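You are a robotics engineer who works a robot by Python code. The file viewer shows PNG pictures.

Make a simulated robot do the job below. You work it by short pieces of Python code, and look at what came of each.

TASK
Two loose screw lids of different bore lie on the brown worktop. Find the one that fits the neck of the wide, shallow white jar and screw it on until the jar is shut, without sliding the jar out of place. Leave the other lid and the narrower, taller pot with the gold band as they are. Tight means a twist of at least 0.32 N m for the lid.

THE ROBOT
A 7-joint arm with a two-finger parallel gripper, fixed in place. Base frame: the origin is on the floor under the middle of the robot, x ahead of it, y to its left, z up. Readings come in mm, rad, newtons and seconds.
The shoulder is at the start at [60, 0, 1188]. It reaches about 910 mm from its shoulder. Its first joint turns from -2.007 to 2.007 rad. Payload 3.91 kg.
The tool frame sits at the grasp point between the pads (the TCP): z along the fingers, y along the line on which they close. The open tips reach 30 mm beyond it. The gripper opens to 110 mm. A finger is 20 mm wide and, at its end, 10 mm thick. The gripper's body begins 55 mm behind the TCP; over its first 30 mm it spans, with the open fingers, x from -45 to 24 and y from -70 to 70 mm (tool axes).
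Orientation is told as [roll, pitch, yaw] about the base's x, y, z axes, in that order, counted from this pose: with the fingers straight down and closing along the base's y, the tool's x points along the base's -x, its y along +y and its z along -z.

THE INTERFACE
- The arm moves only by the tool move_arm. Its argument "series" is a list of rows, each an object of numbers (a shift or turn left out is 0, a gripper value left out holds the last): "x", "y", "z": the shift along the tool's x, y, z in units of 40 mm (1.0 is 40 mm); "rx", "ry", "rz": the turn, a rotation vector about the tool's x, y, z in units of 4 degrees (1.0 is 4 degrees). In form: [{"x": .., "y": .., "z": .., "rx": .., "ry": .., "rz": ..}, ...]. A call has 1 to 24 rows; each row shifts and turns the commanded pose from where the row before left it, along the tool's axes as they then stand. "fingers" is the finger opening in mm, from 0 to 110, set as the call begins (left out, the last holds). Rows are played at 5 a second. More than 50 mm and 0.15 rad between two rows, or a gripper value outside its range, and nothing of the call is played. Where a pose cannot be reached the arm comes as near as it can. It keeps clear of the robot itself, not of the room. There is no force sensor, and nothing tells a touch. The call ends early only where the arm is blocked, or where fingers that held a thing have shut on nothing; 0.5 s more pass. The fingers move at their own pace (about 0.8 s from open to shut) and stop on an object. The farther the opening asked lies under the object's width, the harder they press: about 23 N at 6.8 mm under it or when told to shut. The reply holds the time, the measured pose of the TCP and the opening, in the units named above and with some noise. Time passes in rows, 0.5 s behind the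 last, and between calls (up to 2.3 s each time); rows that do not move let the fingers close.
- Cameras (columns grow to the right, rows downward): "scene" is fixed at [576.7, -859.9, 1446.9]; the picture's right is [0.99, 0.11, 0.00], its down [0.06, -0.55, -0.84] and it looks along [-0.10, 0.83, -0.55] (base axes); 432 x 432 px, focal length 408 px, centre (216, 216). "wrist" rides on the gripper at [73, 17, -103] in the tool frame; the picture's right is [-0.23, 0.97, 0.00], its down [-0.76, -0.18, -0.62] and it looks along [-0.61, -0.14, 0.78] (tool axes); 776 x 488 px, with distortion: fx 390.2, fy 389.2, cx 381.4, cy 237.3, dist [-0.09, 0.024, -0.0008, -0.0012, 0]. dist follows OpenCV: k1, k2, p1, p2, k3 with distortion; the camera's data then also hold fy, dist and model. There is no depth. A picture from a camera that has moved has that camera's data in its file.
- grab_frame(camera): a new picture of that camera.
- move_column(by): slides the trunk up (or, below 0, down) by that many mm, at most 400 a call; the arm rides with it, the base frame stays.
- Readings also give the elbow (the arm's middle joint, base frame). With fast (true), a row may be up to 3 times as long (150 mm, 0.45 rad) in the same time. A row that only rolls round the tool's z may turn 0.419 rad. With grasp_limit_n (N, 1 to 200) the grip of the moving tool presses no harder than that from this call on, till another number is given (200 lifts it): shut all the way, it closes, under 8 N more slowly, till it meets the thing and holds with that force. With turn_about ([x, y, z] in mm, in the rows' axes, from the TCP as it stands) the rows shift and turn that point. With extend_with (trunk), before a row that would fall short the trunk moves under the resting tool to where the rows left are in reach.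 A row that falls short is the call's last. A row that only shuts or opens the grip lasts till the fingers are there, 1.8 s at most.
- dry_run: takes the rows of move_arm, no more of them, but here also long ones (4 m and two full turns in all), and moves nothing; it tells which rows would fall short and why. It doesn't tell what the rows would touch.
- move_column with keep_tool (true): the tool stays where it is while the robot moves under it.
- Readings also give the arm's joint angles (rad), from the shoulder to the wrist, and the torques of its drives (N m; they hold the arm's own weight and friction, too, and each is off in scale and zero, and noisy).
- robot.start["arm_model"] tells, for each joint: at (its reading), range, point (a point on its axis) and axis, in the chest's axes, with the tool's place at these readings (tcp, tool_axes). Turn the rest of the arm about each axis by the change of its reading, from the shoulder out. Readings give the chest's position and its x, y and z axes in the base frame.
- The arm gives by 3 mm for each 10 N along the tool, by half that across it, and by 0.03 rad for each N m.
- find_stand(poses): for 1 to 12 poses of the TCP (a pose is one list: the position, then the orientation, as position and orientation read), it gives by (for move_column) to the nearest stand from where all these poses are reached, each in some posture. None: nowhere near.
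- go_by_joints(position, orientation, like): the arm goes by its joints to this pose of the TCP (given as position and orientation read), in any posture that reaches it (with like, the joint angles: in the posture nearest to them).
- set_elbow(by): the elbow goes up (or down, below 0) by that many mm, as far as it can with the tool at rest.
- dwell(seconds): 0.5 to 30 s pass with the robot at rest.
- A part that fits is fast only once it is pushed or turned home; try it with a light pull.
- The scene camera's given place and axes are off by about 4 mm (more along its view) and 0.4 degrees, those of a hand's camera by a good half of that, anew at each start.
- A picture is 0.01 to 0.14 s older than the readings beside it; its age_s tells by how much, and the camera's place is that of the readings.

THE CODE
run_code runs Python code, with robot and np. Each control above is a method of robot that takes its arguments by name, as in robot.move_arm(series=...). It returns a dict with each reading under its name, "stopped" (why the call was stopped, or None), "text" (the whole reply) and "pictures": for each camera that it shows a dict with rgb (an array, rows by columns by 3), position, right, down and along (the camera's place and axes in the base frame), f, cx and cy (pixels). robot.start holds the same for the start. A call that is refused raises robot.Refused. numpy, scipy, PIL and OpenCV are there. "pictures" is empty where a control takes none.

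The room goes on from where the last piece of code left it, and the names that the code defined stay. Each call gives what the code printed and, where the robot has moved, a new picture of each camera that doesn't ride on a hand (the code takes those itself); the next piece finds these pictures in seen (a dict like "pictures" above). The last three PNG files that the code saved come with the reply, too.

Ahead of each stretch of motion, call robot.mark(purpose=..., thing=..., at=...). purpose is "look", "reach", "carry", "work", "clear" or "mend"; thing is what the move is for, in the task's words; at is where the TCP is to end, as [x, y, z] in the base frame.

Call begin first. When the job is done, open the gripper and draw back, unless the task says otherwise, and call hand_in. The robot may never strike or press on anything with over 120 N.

Request:
begin()

```text
The code runs in /workdir/runs/start0.
clock: 0.0
position: [243.3, -350.7, 1098.6]
orientation: [0.0, -0.001, 0.001]
grip_width: 110.1
joint angles: [1.187, 0.387, 0.117, 2.124, -0.075, 0.634, -1.018]
joint torques: [0.26, -13.43, -0.17, -5.61, 0.08, 0.1, -0.12]
elbow: [132.2, -167.6, 1533.5]
trunk travel left (down, up): [-773.0, 217.0]
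chest position: [-0.1, 0.2, 1188.3]
chest axes: [[1.0, -0.0001, -0.0001], [0.0001, 1.0, 0.0], [0.0001, 0.0, 1.0]]
at 0 s; pictures: scene
```

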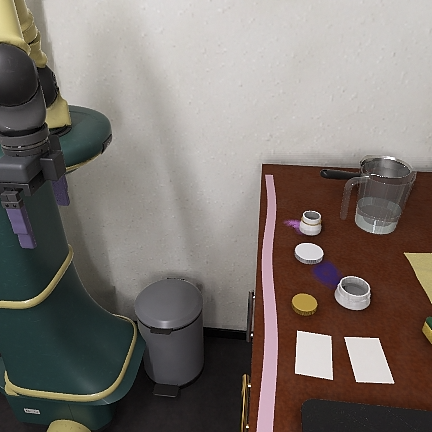

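```python
from PIL import Image
import cv2, json
s=robot.start
for k,v in s.items():
    if k not in('pictures',): print(k,v)
p=s['pictures']['scene']
print({k:v for k,v in p.items() if k!='rgb'})
im=Image.fromarray(p['rgb']); im.crop((270,190,400,330)).resize((1040,1120),Image.LANCZOS).save('crop.png')
w=robot.grab_frame(camera='wrist')
pw=w['pictures']['wrist']
print({k:v for k,v in pw.items() if k!='rgb'})
Image.fromarray(pw['rgb']).save('w0.png')
```

```text
stopped None
text clock: 0.0
position: [243.3, -350.7, 1098.6]
orientation: [0.0, -0.001, 0.001]
grip_width: 110.1
joint angles: [1.187, 0.387, 0.117, 2.124, -0.075, 0.634, -1.018]
joint torques: [0.26, -13.43, -0.17, -5.61, 0.08, 0.1, -0.12]
elbow: [132.2, -167.6, 1533.5]
trunk travel left (down, up): [-773.0, 217.0]
chest position: [-0.1, 0.2, 1188.3]
chest axes: [[1.0, -0.0001, -0.0001], [0.0001, 1.0, 0.0], [0.0001, 0.0, 1.0]]
clock 0.0
position [243.3, -350.7, 1098.6]
orientation [0.0, -0.001, 0.001]
grip_width 110.1
joint angles [1.187, 0.387, 0.117, 2.124, -0.075, 0.634, -1.018]
joint torques [0.26, -13.43, -0.17, -5.61, 0.08, 0.1, -0.12]
elbow [132.2, -167.6, 1533.5]
trunk travel left (down, up) [-773.0, 217.0]
chest position [-0.1, 0.2, 1188.3]
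chest axes [[1.0, -0.0001, -0.0001], [0.0001, 1.0, 0.0], [0.0001, 0.0, 1.0]]
arm_model {'at': [1.1863, 0.38834, 0.11729, 2.12424, -0.0747, 0.63268, -1.01735], 'range': [[-1.95477, 1.95477], [-0.31416, 2.70526], [-2.56563, 2.56563], [0.03491, 2.56563], [-2.86234, 2.86234], [-2.00713, 2.00713], [-3.00197, 3.00197]], 'point': [[59.9, 0.0, -99.8], [59.9, 0.0, 0.2], [76.4, -40.9, 108.1], [132.0, -166.6, 345.7], [176.5, -243.9, 287.5], [242.3, -350.5, 116.6], [242.3, -350.5, 46.6]], 'axis': [[0.0001, 0.0, -1.0], [0.927, 0.3751, 0.0001], [0.1419, -0.351, 0.9256], [0.88, 0.4728, 0.0444], [0.311, -0.5031, -0.8064], [0.8508, 0.5256, 0.0002], [0.0002, 0.0, -1.0]], 'slides': [False, False, False, False, False, False, False], 'tcp': [242.4, -350.5, -88.4], 'tool_axes': [[-1.0, 0.0001, -0.0002], [0.0001, 1.0, 0.0], [0.0002, 0.0, -1.0]]}
{'position': array([ 576.7, -859.9, 1446.9]), 'right': array([0.9934, 0.1147, 0.    ]), 'down': array([ 0.0631, -0.5465, -0.8351]), 'along': array([-0.0958,  0.8296, -0.5501]), 'f': 408.1, 'cx': 216.0, 'cy': 216.0, 'age_s': 0.047}
{'position': array([ 168.6, -332.1, 1202.2]), 'right': array([ 2.273e-01,  9.738e-01, -8.000e-04]), 'down': array([ 0.7616, -0.1773,  0.6234]), 'along': array([ 0.6068, -0.1423, -0.782 ]), 'f': 390.2, 'cx': 381.4, 'cy': 237.3, 'fy': 389.2, 'dist': array([-0.09  ,  0.024 , -0.0008, -0.0012,  0.    ]), 'model': 'radial', 'age_s': 0.04}
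at 0 s; pictures: crop.png, w0.png
```

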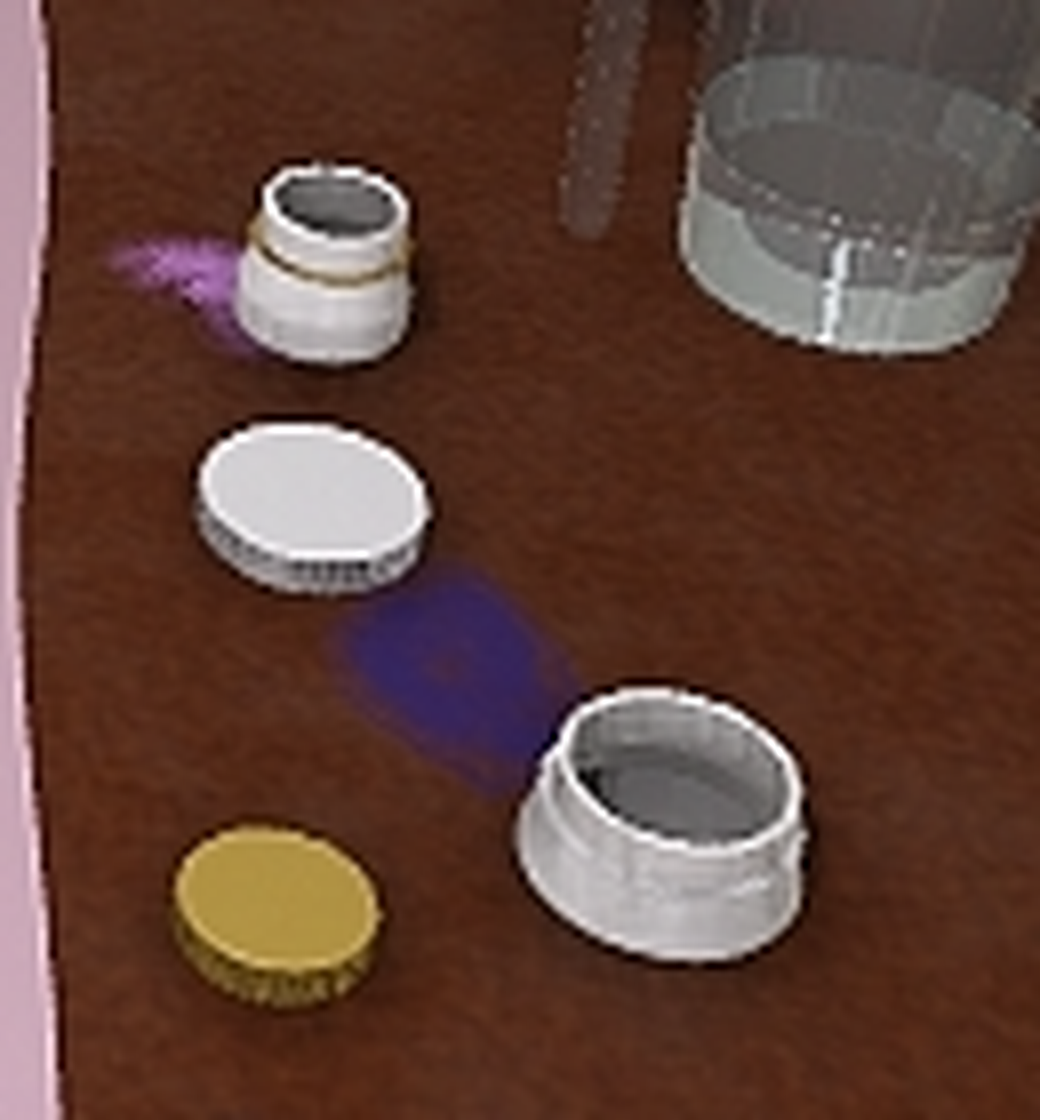

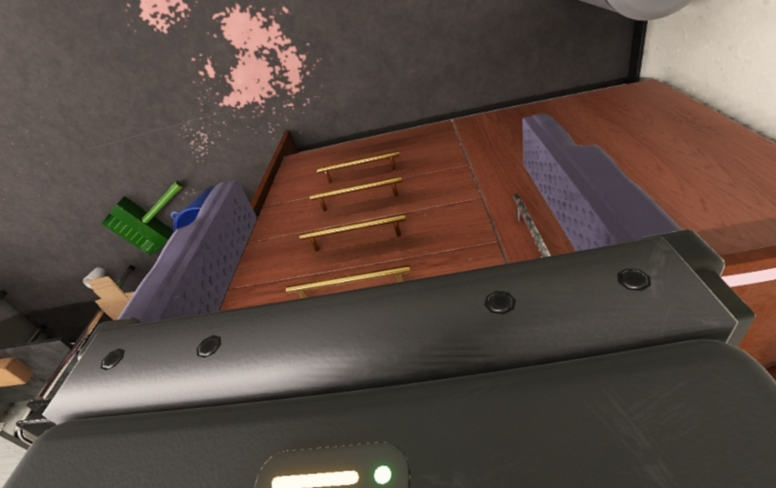

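```python
from scipy.spatial.transform import Rotation as Rot
def ray(p,u,v):
    if 'dist' in p:
        K=np.array([[p['f'],0,p['cx']],[0,p['fy'],p['cy']],[0,0,1.]])
        q=cv2.undistortPointsIter(np.array([[[u,v]]],float),K,np.array(p['dist'],float),None,None,(3,100,1e-10))[0,0]
    else: q=[(u-p['cx'])/p['f'],(v-p['cy'])/p['f']]
    d=np.array(p['along'])+q[0]*np.array(p['right'])+q[1]*np.array(p['down'])
    return np.array(p['position'],float),d
def hit(p,u,v,val,ax=2):
    o,d=ray(p,u,v); return o+d*(val-o[ax])/d[ax]
def proj(p,P):
    P=np.atleast_2d(P)-np.array(p['position'])
    z=P@p['along']; x=P@p['right']/z; y=P@p['down']/z
    if 'dist' in p:
        k1,k2,p1,p2,k3=p['dist']; r2=x*x+y*y; g=1+k1*r2+k2*r2**2+k3*r2**3
        x,y=x*g+2*p1*x*y+p2*(r2+2*x*x), y*g+p1*(r2+2*y*y)+2*p2*x*y
    return np.c_[p['cx']+p['f']*x,p['cy']+p.get('fy',p['f'])*y]
def crop(p,box,k,name):
    im=Image.fromarray(p['rgb']).crop(box); im.resize((im.width*k,im.height*k),Image.BICUBIC).save(name)
crop(pw,(656,180,776,360),6,'a.png')
crop(p,(216,140,432,432),4,'b.png')
for z in (800,850,900):
    print(z,[hit(p,u,v,z).round() for u,v in[(262,164),(250,431),(270,180),(268,250),(352,297),(309,255),(305,306),(310,229)]])
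for x in (588,600,610): print(x,hit(pw,750,250,x,0),hit(pw,750,278,x,0))
print(hit(pw,640,80,0),hit(pw,290,150,0))
```

```text
800 [array([589., 470., 800.]), array([ 590., -500.,  800.]), array([618., 353., 800.]), array([614., -26., 800.]), array([ 801., -174.,  800.]), array([717., -35., 800.]), array([ 695., -213.,  800.]), array([728.,  81., 800.])]
850 [array([588., 367., 850.]), array([ 589., -528.,  850.]), array([614., 259., 850.]), array([611., -91., 850.]), array([ 783., -227.,  850.]), array([706., -98., 850.]), array([ 686., -263.,  850.]), array([716.,   8., 850.])]
900 [array([587., 264., 900.]), array([ 588., -555.,  900.]), array([611., 165., 900.]), array([ 609., -155.,  900.]), array([ 766., -280.,  900.]), array([ 695., -162.,  900.]), array([ 677., -313.,  900.]), array([705., -65., 900.])]
588 [588.          75.83614641 833.68227528] [588.          43.82956001 879.1594846 ]
600 [600.          87.50813915 823.13813437] [600.          54.58577059 869.9165514 ]
610 [610.          97.23479977 814.35135028] [610.          63.54927941 862.21410706]
[675.73379704 372.04250647   0.        ] [ 664.86405509 -764.78840785    0.        ]
at 0 s; pictures: a.png, b.png
```

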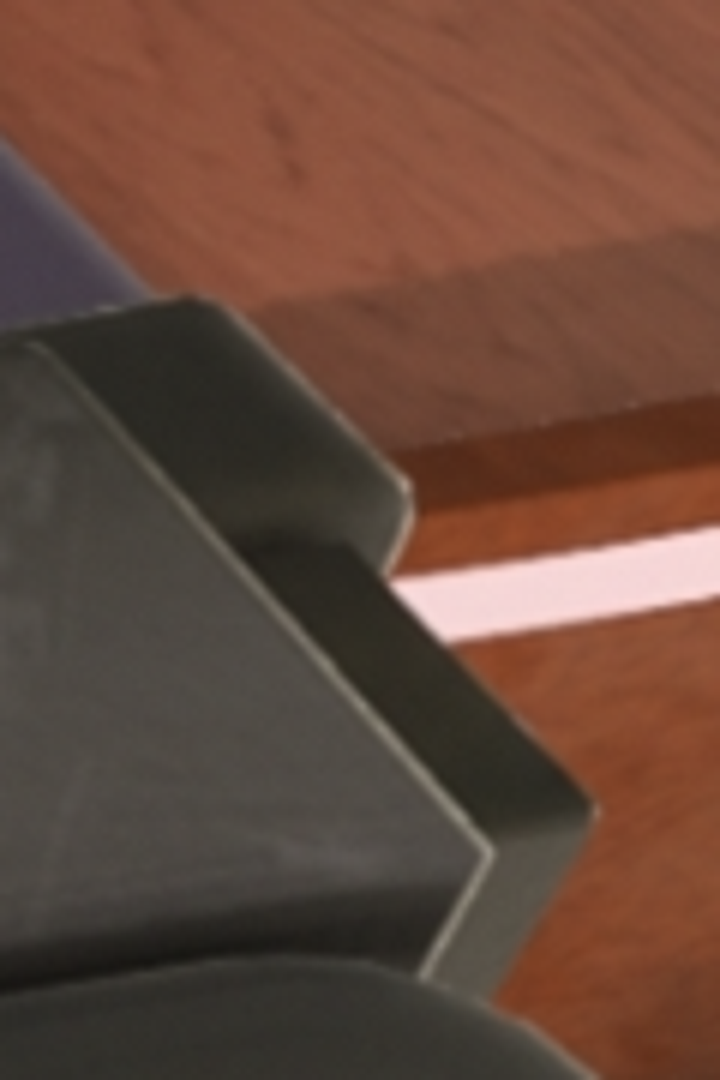

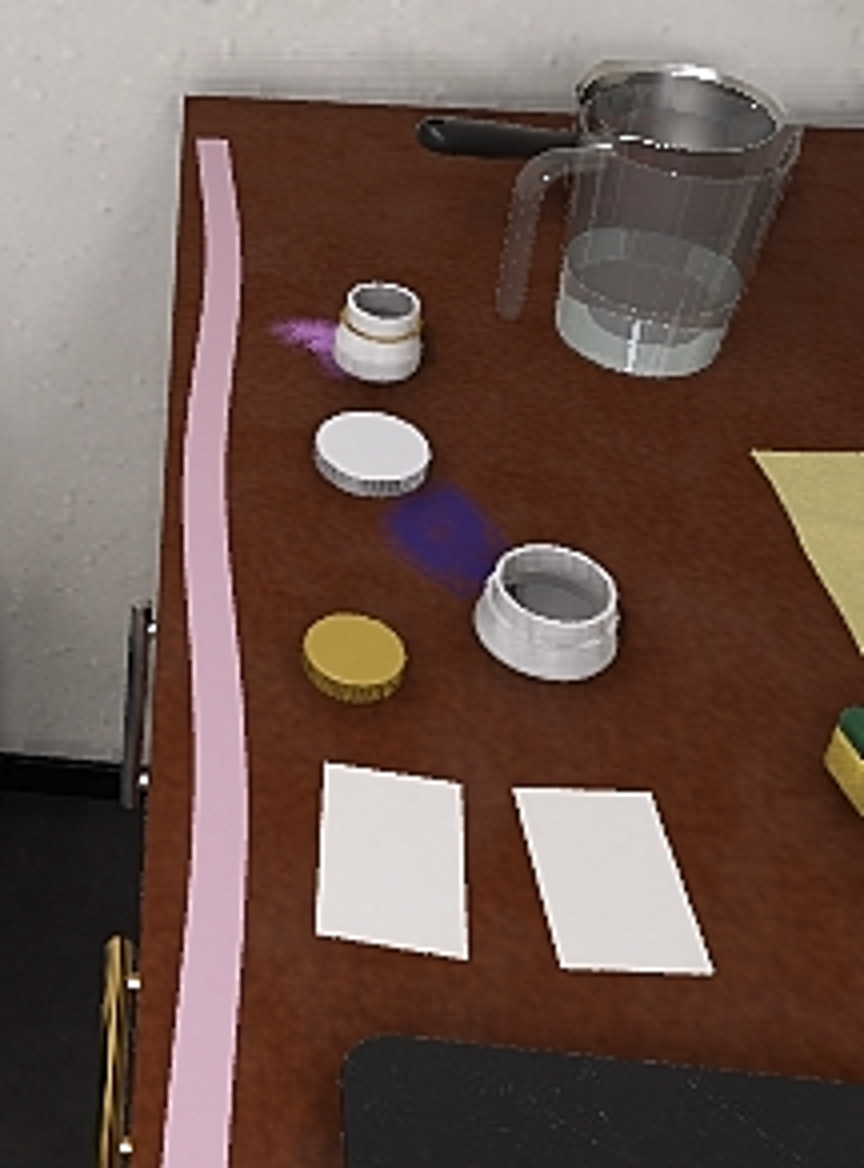

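```python
def grab(cam,n=6):
    rs=[robot.grab_frame(camera=cam) for _ in range(n)]
    ps=[r['pictures'][cam] for r in rs]
    q=dict(ps[-1]); q['f32']=np.mean([x['rgb'].astype(np.float32) for x in ps],0); q['rgb']=q['f32'].round().astype(np.uint8)
    for k in('position','right','down','along'): q[k]=np.mean([x[k] for x in ps],0)
    for k in('position','orientation','joint angles','joint torques','grip_width'):
        if k in rs[0]: q['r_'+k]=np.mean([r[k] for r in rs],0); q['s_'+k]=np.std([r[k] for r in rs],0)
    return q
S0=grab('scene',12)
print({k:v for k,v in S0.items() if k[:2] in('r_','s_')})
print(w.keys(), w['text'])
crop(S0,(0,110,110,260),7,'a.png')
crop(S0,(280,200,380,325),9,'b.png')
for nm,z,pts in [('white',865,[(294.7,251),(323.6,252.5)]),('gold',866,[(291.8,301),(317.3,304)]),('neck',888,[(339.6,284),(370.6,289)]),('pot',900,[(302.6,214.5),(321.2,216)])]:
    a,b=[hit(S0,u,v,z) for u,v in pts]; print(nm,((a+b)/2).round(1),np.linalg.norm(a-b).round(1))
R0=np.diag([-1.,1,-1])
def Rof(o): return Rot.from_euler('xyz',o).as_matrix()@R0
def Rty(t,y): return Rof([0,-np.radians(t),np.radians(y)])
def oof(R): return Rot.from_matrix(R@R0.T).as_euler('xyz')
print(Rty(35,0).round(2))
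print('vertical',robot.find_stand(poses=[[783,-227,912,0,0,0]])['text'])
for t in (20,30,35,40):
  for y in (45,35,25,-60,-70,-80):
    R=Rty(t,y); P=np.array([783,-227,886])-R@[3,0,25]
    r=robot.find_stand(poses=[list(P)+list(oof(R))]); print(t,y,r['text'][:120])
```

```text
{}
dict_keys(['stopped', 'text', 'taken', 'pictures']) taken
white [ 704.  -105.6  865. ] 65.3
gold [ 683.  -269.8  866. ] 49.1
neck [ 780.7 -236.6  888. ] 58.8
pot [713.7  -4.9 900. ] 44.6
[[-0.82  0.    0.57]
 [ 0.    1.    0.  ]
 [-0.57  0.   -0.82]]
vertical by: None
20 45 by: None
20 35 by: None
20 25 by: None
20 -60 by: None
20 -70 by: None
20 -80 by: None
30 45 by: None
30 35 by: None
30 25 by: None
30 -60 by: None
30 -70 by: None
30 -80 by: None
35 45 by: None
35 35 by: None
35 25 by: -100.0
35 -60 by: -100.0
35 -70 by: None
35 -80 by: None
40 45 by: None
40 35 by: None
40 25 by: -100.0
40 -60 by: -100.0
40 -70 by: None
40 -80 by: None
at 0 s; pictures: scene, a.png, b.png
```

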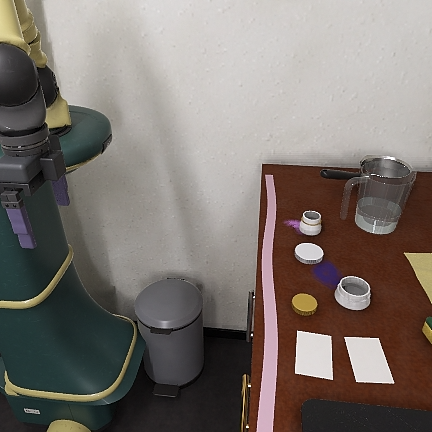

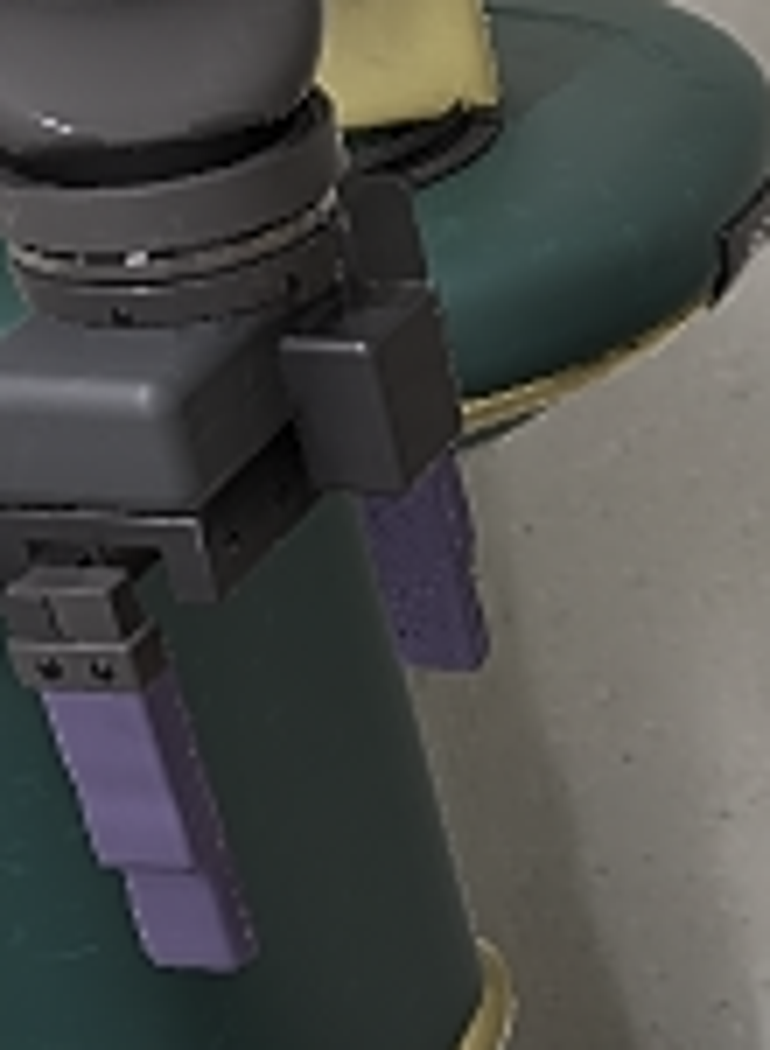

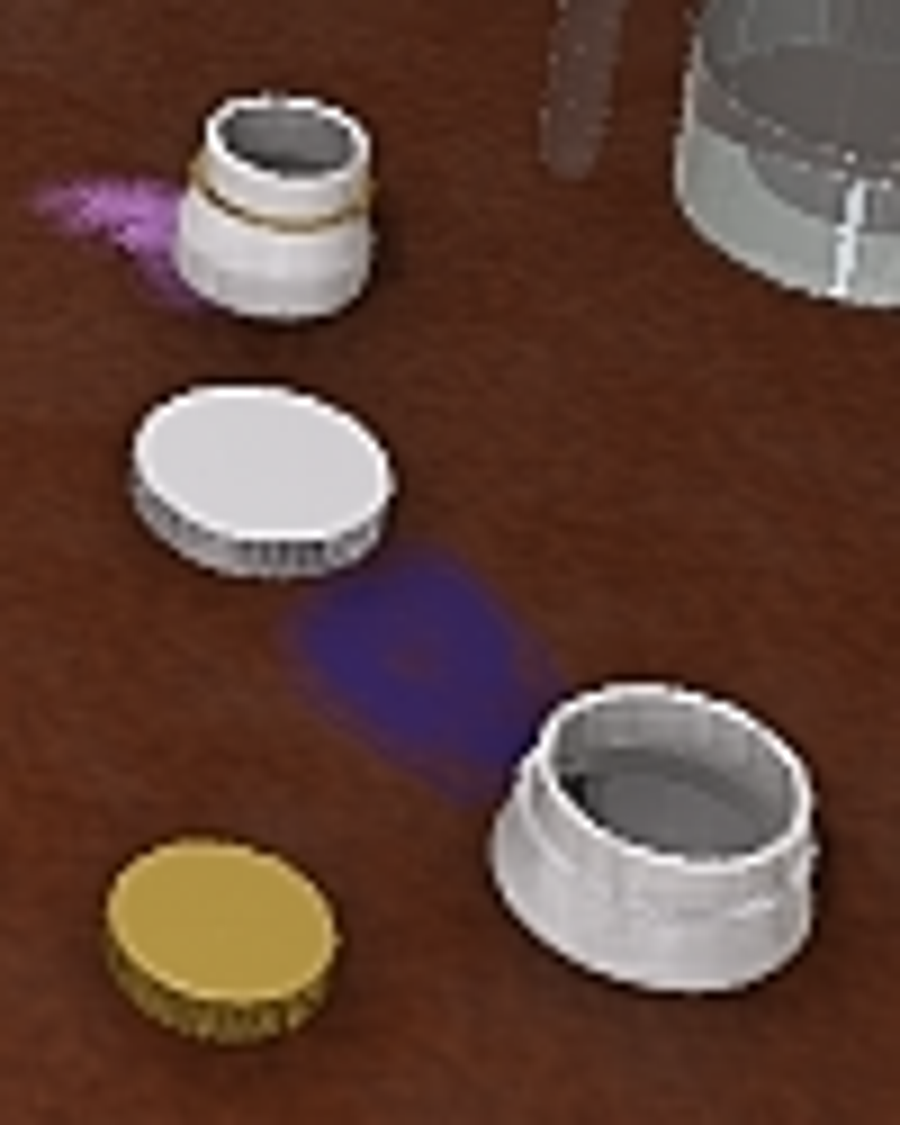

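```python
from scipy.spatial.transform import Slerp
AM=robot.start['arm_model']
def fk(q,chest=(0,0,1188.3)):
    T=np.eye(4); pts=[];axs=[]
    for i in range(7):
        a=np.array(AM['axis'][i]);c=np.array(AM['point'][i])
        pts.append(T[:3,:3]@c+T[:3,3]+chest);axs.append(T[:3,:3]@a)
        Ri=Rot.from_rotvec(a/np.linalg.norm(a)*(q[i]-AM['at'][i])).as_matrix()
        Ti=np.eye(4);Ti[:3,:3]=Ri;Ti[:3,3]=c-Ri@c;T=T@Ti
    return T[:3,:3]@AM['tcp']+T[:3,3]+chest, T[:3,:3]@np.array(AM['tool_axes']).T, np.array(pts),np.array(axs)
def rows_of(P0,Ra,poses):
    rows=[]
    for P,R in poses:
        d=Ra.T@(np.array(P)-P0)/40; r=np.degrees(Rot.from_matrix(Ra.T@R).as_rotvec())/4
        rows.append(dict(zip(['x','y','z','rx','ry','rz'],[float(round(v,5)) for v in np.r_[d,r]])))
        P0,Ra=np.array(P,float),R
    return rows
Pc=np.array(s['position']);Rc=Rof(s['orientation'])
J=np.array([781,-235,886.])
def pose(C,t,y,off=(5,0,24)):
    R=Rty(t,y); return np.array(C)-R@off,R
for t in (30,35,40,45):
  for sg in (1,-1):
    ys=[-18+sg*k for k in (0,15,30,35,38,41,44,47,50,53,56,59,62)]
    ps=[pose([650,-150,1000],t,0)]+[pose(J,t,y) for y in ys]
    r=robot.dry_run(series=rows_of(Pc,Rc,ps))
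    print(t,ys,[int(np.linalg.norm(P-R[:,2]*205-[60,0,1188])) for P,R in ps]); print('   ',r['text'][:600])
```

```text
30 [-18, -3, 12, 17, 20, 23, 26, 29, 32, 35, 38, 41, 44] [502, 656, 660, 672, 678, 682, 686, 690, 695, 700, 704, 710, 715, 720]
    would fall short: row 13, 14 (row 13: the arm is stretched; short by 3.0 mm and 0.087 rad; no clear posture reaches the last pose from here; it does with the tool turned by [-0.332, -0.314, -0.262] rad about the base axes; with extend_with the robot looks for a place from which the rows are in reach)
30 [-18, -33, -48, -53, -56, -59, -62, -65, -68, -71, -74, -77, -80] [502, 656, 660, 672, 678, 682, 686, 690, 695, 699, 704, 709, 715, 720]
    would fall short: row 13, 14 (row 13: the arm is stretched; short by 2.0 mm and 0.087 rad; no clear posture reaches the last pose from here; it does with the tool turned by [0.07, -0.454, 0.262] rad about the base axes; with extend_with the robot looks for a place from which the rows are in reach)
35 [-18, -3, 12, 17, 20, 23, 26, 29, 32, 35, 38, 41, 44] [486, 640, 646, 660, 667, 672, 676, 681, 687, 692, 698, 704, 710, 716]
    would fall short: row 14 (row 14: the arm is stretched; short by 2.0 mm and 0.087 rad; no clear posture reaches the last pose from here; it does with the tool turned by [-0.314, -0.297, -0.297] rad about the base axes; with extend_with the robot looks for a place from which the rows are in reach)
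35 [-18, -33, -48, -53, -56, -59, -62, -65, -68, -71, -74, -77, -80] [486, 640, 645, 660, 667, 671, 676, 681, 686, 692, 698, 704, 710, 716]
    would fall short: row 14 (row 14: the arm is stretched; short by 3.0 mm and 0.087 rad; no clear posture reaches the last pose from here; it does with the tool turned by [0.07, -0.419, 0.297] rad about the base axes; with extend_with the robot looks for a place from which the rows are in reach)
40 [-18, -3, 12, 17, 20, 23, 26, 29, 32, 35, 38, 41, 44] [471, 627, 633, 650, 657, 663, 668, 674, 680, 686, 692, 699, 706, 713]
    would fall short: row 14 (row 14: the arm is stretched; short by 2.0 mm and 0.052 rad; the last pose is in reach with the trunk moved by -50.0 mm; with extend_with the robot looks for a place from which the rows are in reach)
40 [-18, -33, -48, -53, -56, -59, -62, -65, -68, -71, -74, -77, -80] [471, 627, 633, 649, 657, 662, 668, 674, 679, 686, 692, 699, 706, 713]
    would fall short: row 14 (row 14: the arm is stretched; short by 3.0 mm and 0.052 rad; the last pose is in reach with the trunk moved by -50.0 mm; with extend_with the robot looks for a place from which the rows are in reach)
45 [-18, -3, 12, 17, 20, 23, 26, 29, 32, 35, 38, 41, 44] [457, 615, 621, 640, 649, 655, 661, 667, 674, 681, 688, 696, 703, 711]
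    every row is in reach
45 [-18, -33, -48, -53, -56, -59, -62, -65, -68, -71, -74, -77, -80] [457, 615, 621, 640, 649, 655, 661, 667, 674, 681, 688, 695, 703, 711]
    every row is in reach
at 0 s; pictures: scene
```

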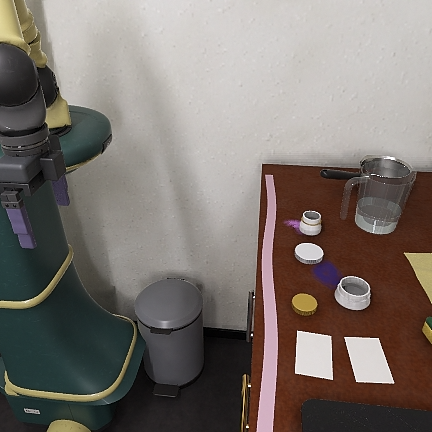

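```python
camP=Rc.T@(pw['position']-Pc); camA={k:Rc.T@pw[k] for k in('right','down','along')}
print(camP,camA)
def vcam(P,R):
    q={k:v for k,v in pw.items()}; q['position']=P+R@camP
    for k in camA:q[k]=R@camA[k]
    return q
def circ(c,r,n=60):
    a=np.linspace(0,2*np.pi,n); return np.array(c)+np.c_[r*np.cos(a),r*np.sin(a),0*a]
objs=[((704,-105.6,865),33),((683,-270,866),25),((781,-236,888),29),((781,-236,852),35),((714,-5,900),22)]
tiles=[]
for P,t,y in [((600,-190,1000),35,5),((630,-170,980),35,5),((620,-190,1010),35,10),((665,-125,925),35,10)]:
    q=vcam(np.array(P),Rty(t,y)); im=pw['rgb'].copy()
    for c,r in objs: cv2.polylines(im,[proj(q,circ(c,r)).astype(np.int32)],True,(0,255,0),2)
    tiles.append(im)
Image.fromarray(np.vstack([np.hstack(tiles[:2]),np.hstack(tiles[2:])])).save('a.png')
```

```text
[  74.57772533   18.67469069 -103.67462955] {'right': array([-0.22827277,  0.97357221,  0.00102827]), 'down': array([-0.76204534, -0.17806151, -0.62263827]), 'along': array([-0.60587509, -0.14290673,  0.78260627])}
at 0 s; pictures: a.png
```

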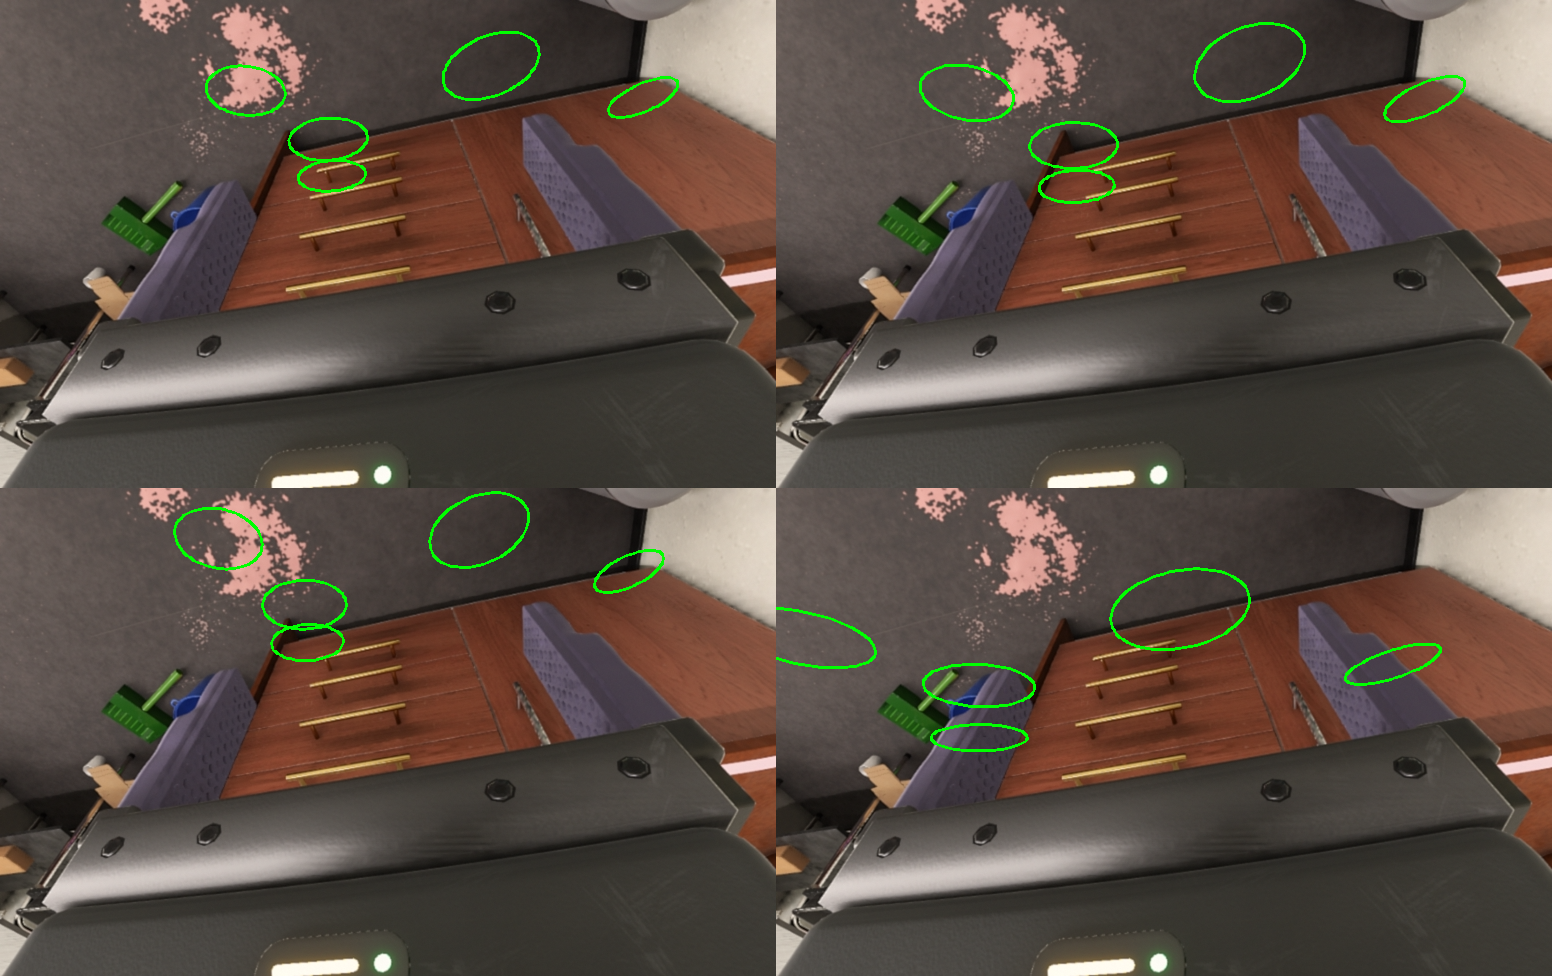

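```python
Pc=np.array([242.4,-350.3,1099.4]);Rc=R0.copy()
LOG=[]
def interp(P0,Ra,P1,Rb,step=35,ang=6,n=None,ease=True):
    P1=np.array(P1,float)
    if n is None: n=int(max(1,np.ceil(np.linalg.norm(P1-P0)/step),np.ceil(np.degrees(Rot.from_matrix(Ra.T@Rb).magnitude())/ang)))
    sl=Slerp([0,1],Rot.from_matrix([Ra,Rb])); out=[]
    for i in range(1,n+1):
        t=i/n
        if ease: t=min(1,0.5*t+0.5*(3*t*t-2*t**3))
        out.append((P0+(P1-P0)*t,sl(t).as_matrix()))
    return out
def play(ps,verbose=True,**kw):
    global Pc,Rc
    r=robot.move_arm(series=rows_of(Pc,Rc,ps),**kw)
    Pc,Rc=np.array(ps[-1][0],float),ps[-1][1]
    LOG.append((Pc.copy(),Rc.copy(),r))
    if verbose:
        print('t',r['clock'],'stopped',r['stopped'],'pos',r['position'],'err',(np.array(r['position'])-Pc).round(1),'roterr',Rot.from_matrix(Rof(r['orientation'])@Rc.T).as_rotvec().round(4),'grip',r['grip_width'])
        print('  q',r['joint angles'],'tau',r['joint torques'],'chest',r['chest position'])
    return r
robot.mark(purpose='reach',thing='white screw lid',at=[695,-106,883])
r=play(interp(Pc,Rc,[610,-175,995],Rty(35,5)),fingers=100)
print(r['text'],r['pictures'].keys())
W1=grab('wrist',8); Image.fromarray(W1['rgb']).resize((1552,976),Image.BICUBIC).save('a.png')
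print(Rc.T@(W1['position']-Pc))
```

```text
t 3.2 stopped None pos [610.4, -176.3, 995.0] err [ 0.4 -1.3  0. ] roterr [-0.0002  0.0029 -0.0063] grip 100.0
  q [0.737, 0.862, 0.463, 1.904, 0.197, -0.093, -0.801] tau [0.69, -19.42, 2.99, -4.13, 0.01, -0.4, -0.1] chest [-0.2, -0.1, 1188.3]
clock: 3.2
position: [610.4, -176.3, 995.0]
orientation: [0.0, -0.608, 0.081]
grip_width: 100.0
joint angles: [0.737, 0.862, 0.463, 1.904, 0.197, -0.093, -0.801]
joint torques: [0.69, -19.42, 2.99, -4.13, 0.01, -0.4, -0.1]
elbow: [306.6, -200.6, 1415.7]
joints allow a turn about the tool's z of: [5.585, -4.014]
trunk travel left (down, up): [-773.0, 217.0]
chest position: [-0.2, -0.1, 1188.3]
chest axes: [[1.0, -0.0001, 0.0], [0.0001, 1.0, 0.0003], [0.0, -0.0003, 1.0]] dict_keys([])
[  72.61171919   17.21538193 -103.33658046]
at 3 s; pictures: scene, a.png
```

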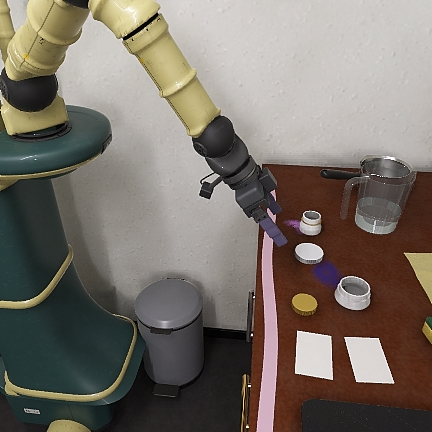

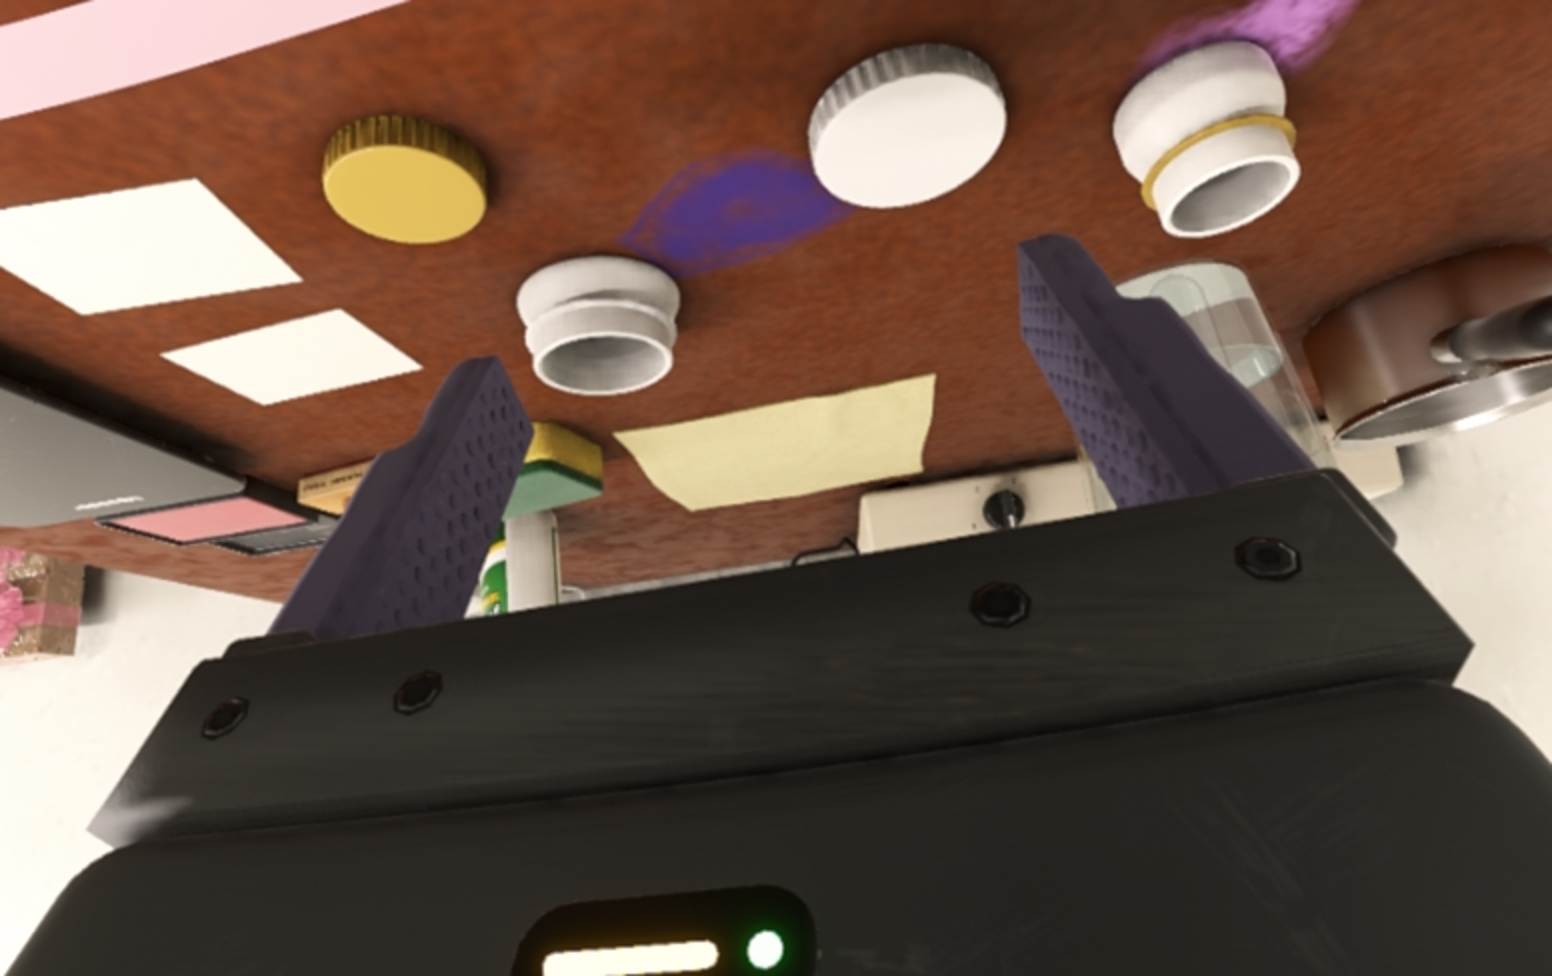

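```python
from scipy.ndimage import map_coordinates, gaussian_filter1d
from scipy.optimize import least_squares
def tri(obs):
    A=np.zeros((3,3));b=np.zeros(3);L=[]
    for q,u,v in obs:
        o,d=ray(q,u,v);d/=np.linalg.norm(d);M=np.eye(3)-np.outer(d,d);A+=M;b+=M@o;L.append((M,o))
    X=np.linalg.solve(A,b);return X,[round(float(np.linalg.norm(M@(X-o))),2) for M,o in L]
sc=lambda u,v:(216+u/4,140+v/4)
pairs=[(sc(325,762),(197,178)),(sc(463,783),(303,281)),(sc(468,961),(83,315)),(sc(513,788),(341,309)),(sc(653,792),(423,369)),(sc(714,974),(263,405)),(sc(560,968),(160,355)),(sc(751,451),(936,373))]
for a,b in pairs: 
    X,e=tri([(S0,*a),(W1,b[0]/2,b[1]/2)]);print(X.round(1),e)
crop(W1,(245,115,355,210),10,'a.png');crop(W1,(395,12,515,112),10,'b.png')
```

```text
[ 664.5 -339.9  862. ] [1.63, 1.63]
[ 725.1 -346.   862.4] [2.21, 2.21]
[ 717.2 -436.4  861.5] [1.24, 1.24]
[ 747.6 -345.5  862. ] [1.69, 1.69]
[ 808.6 -342.3  862.8] [2.5, 2.5]
[ 813.8 -432.2  862.4] [1.68, 1.68]
[ 753.5 -435.7  861.9] [1.25, 1.25]
[917.1 -86.7 862.9] [3.06, 3.06]
at 3 s; pictures: a.png, b.png
```

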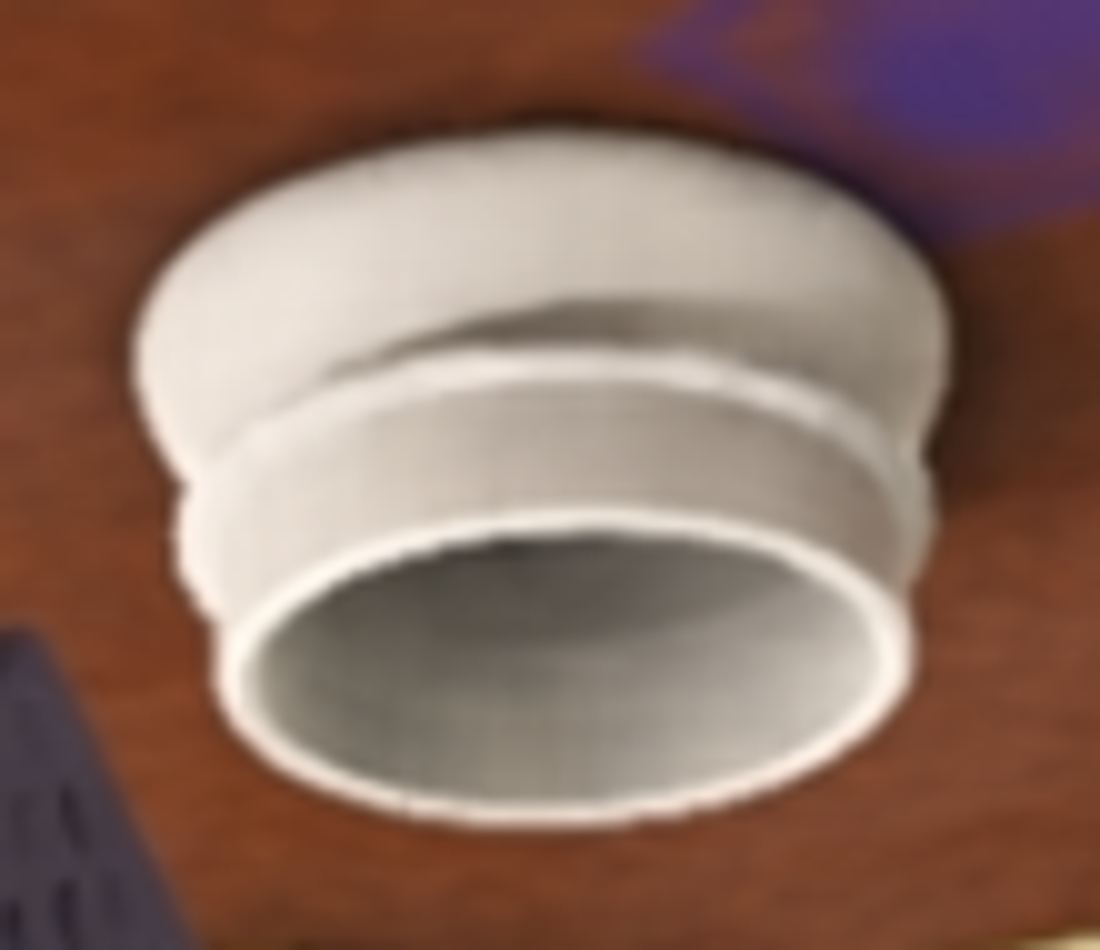

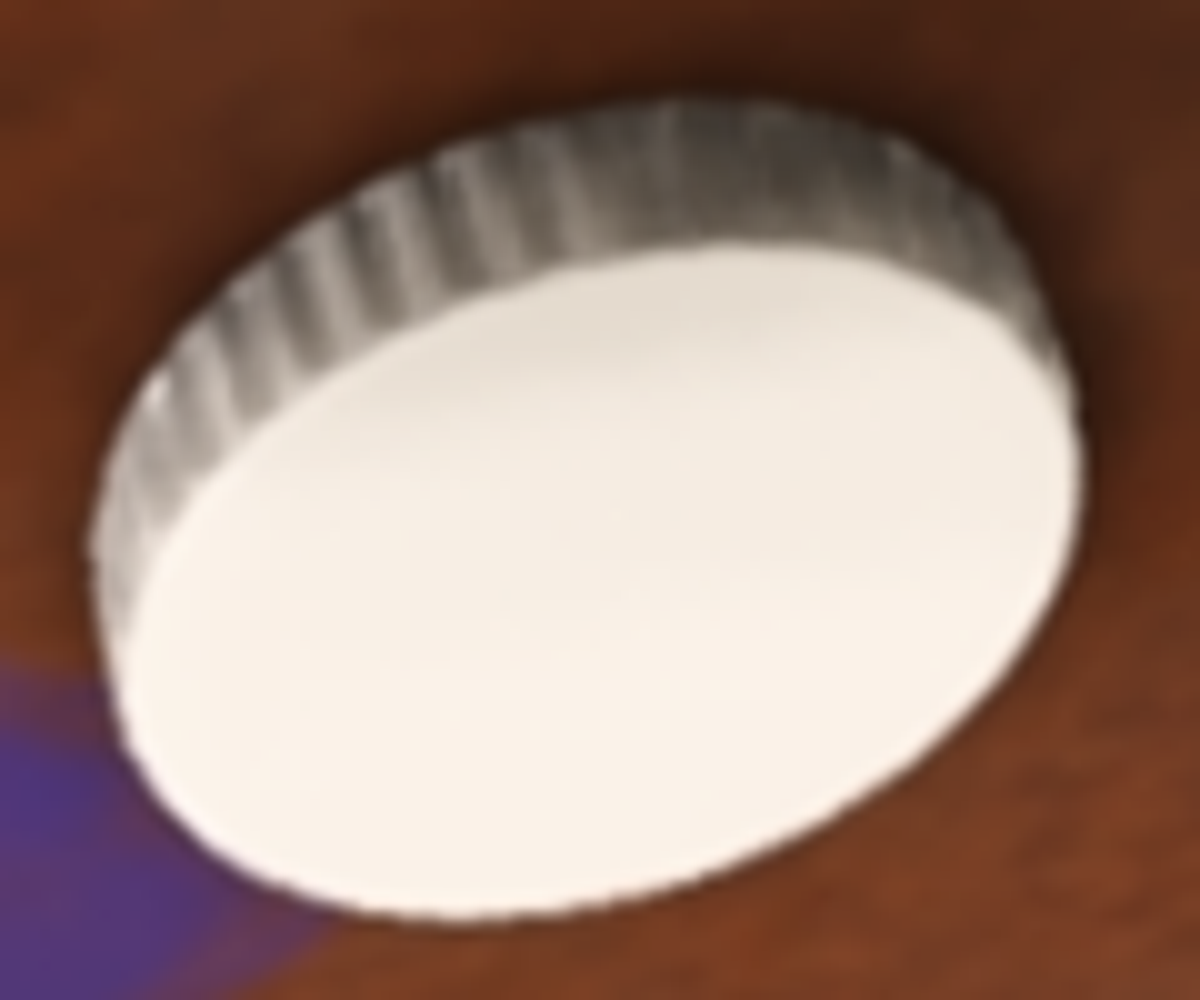

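```python
def fitc(q,pts,z,r=None):
    X=np.array([hit(q,u,v,z) for u,v in pts])[:,:2]
    f=least_squares(lambda a:np.linalg.norm(X-a[:2],axis=1)-(a[2] if r is None else r),np.r_[X.mean(0),30]);return f.x.round(2),np.std(f.fun).round(2)
cp=lambda x0,y0,k,L:[(x0+u/k,y0+v/k) for u,v in L]
lt1=cp(395,12,10,[(128,700),(170,540),(300,400),(480,295),(740,243),(900,268),(1030,350),(1083,480),(1020,660),(850,805),(650,890),(460,921),(270,885),(170,815)])
lb1=cp(395,12,10,[(92,520),(150,385),(280,245),(440,155),(700,95),(900,140),(1000,220)])
jr1=cp(245,115,10,[(216,680),(260,595),(400,532),(600,508),(780,535),(880,592),(912,660),(860,745),(720,808),(540,827),(370,805),(255,750)])
jb1=cp(245,115,10,[(180,260),(300,178),(540,128),(780,168),(900,245)])
print('lid top',fitc(W1,lt1,874)); 
for z in(859,860,861,862,863):print('lid bot',z,fitc(W1,lb1,z))
lts=cp(280,200,9,[(133,455),(165,405),(245,385),(340,408),(393,480),(360,525),(280,541),(180,515)])
jrs=cp(280,200,9,[(536,750),(570,703),(655,684),(760,717),(814,800),(785,853),(700,870),(585,830)])
for z in(871,874,877):print('lid',z,fitc(W1,lt1,z),fitc(S0,lts,z))
for z in(894,897,900,903):print('rim',z,fitc(W1,jr1,z),fitc(S0,jrs,z))
print('jar base',fitc(W1,jb1,862))
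def overlay(q,curves,box,k,name):
    im=np.array(Image.fromarray(q['rgb']).crop(box).resize(((box[2]-box[0])*k,(box[3]-box[1])*k),Image.BICUBIC))
    cols=[(0,255,0),(0,160,255),(255,0,0),(255,255,0),(255,0,255)]
    for i,c in enumerate(curves):
        cv2.polylines(im,[((proj(q,c)-box[:2])*k).round().astype(np.int32)],False,cols[i%5],1,cv2.LINE_AA)
    Image.fromarray(im).save(name)
T=dict(W1);T['position']=np.array([73,17,-103.]);T.update(camA)
def fing(g):
    out=[]
    for sg in(1,-1):
        out.append(np.array([[10,sg*g/2,-30],[10,sg*g/2,30],[10,sg*(g/2+10),30],[10,sg*g/2,30],[-10,sg*g/2,30],[-10,sg*g/2,-30]],float))
    return out
overlay(T,fing(100),(150,100,630,330),3,'a.png')
overlay(T,fing(100),(190,160,290,260),9,'b.png')
overlay(T,fing(100),(490,100,590,200),9,'c.png')
```

```text
lid top (array([ 696.93, -121.75,   30.57]), np.float64(0.19))
lid bot 859 (array([ 701.83, -120.65,   31.47]), np.float64(0.21))
lid bot 860 (array([ 700.64, -120.92,   31.3 ]), np.float64(0.2))
lid bot 861 (array([ 699.46, -121.18,   31.12]), np.float64(0.2))
lid bot 862 (array([ 698.28, -121.45,   30.95]), np.float64(0.2))
lid bot 863 (array([ 697.1 , -121.71,   30.77]), np.float64(0.2))
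lid 871 (array([ 700.71, -120.9 ,   31.13]), np.float64(0.19)) (array([ 703.07, -111.5 ,   31.95]), np.float64(0.49))
lid 874 (array([ 696.93, -121.75,   30.57]), np.float64(0.19)) (array([ 702.41, -115.4 ,   31.78]), np.float64(0.49))
lid 877 (array([ 693.15, -122.6 ,   30.01]), np.float64(0.18)) (array([ 701.75, -119.3 ,   31.62]), np.float64(0.49))
rim 894 (array([ 772.35, -245.45,   28.54]), np.float64(0.5)) (array([ 778.87, -241.98,   29.23]), np.float64(0.48))
rim 897 (array([ 766.48, -243.84,   27.95]), np.float64(0.49)) (array([ 777.77, -245.33,   29.07]), np.float64(0.48))
rim 900 (array([ 760.6 , -242.23,   27.35]), np.float64(0.48)) (array([ 776.67, -248.69,   28.91]), np.float64(0.48))
rim 903 (array([ 754.72, -240.62,   26.76]), np.float64(0.47)) (array([ 775.58, -252.04,   28.76]), np.float64(0.47))
jar base (array([ 773.88, -245.84,   32.48]), np.float64(0.1))
at 3 s; pictures: a.png, b.png, c.png
```

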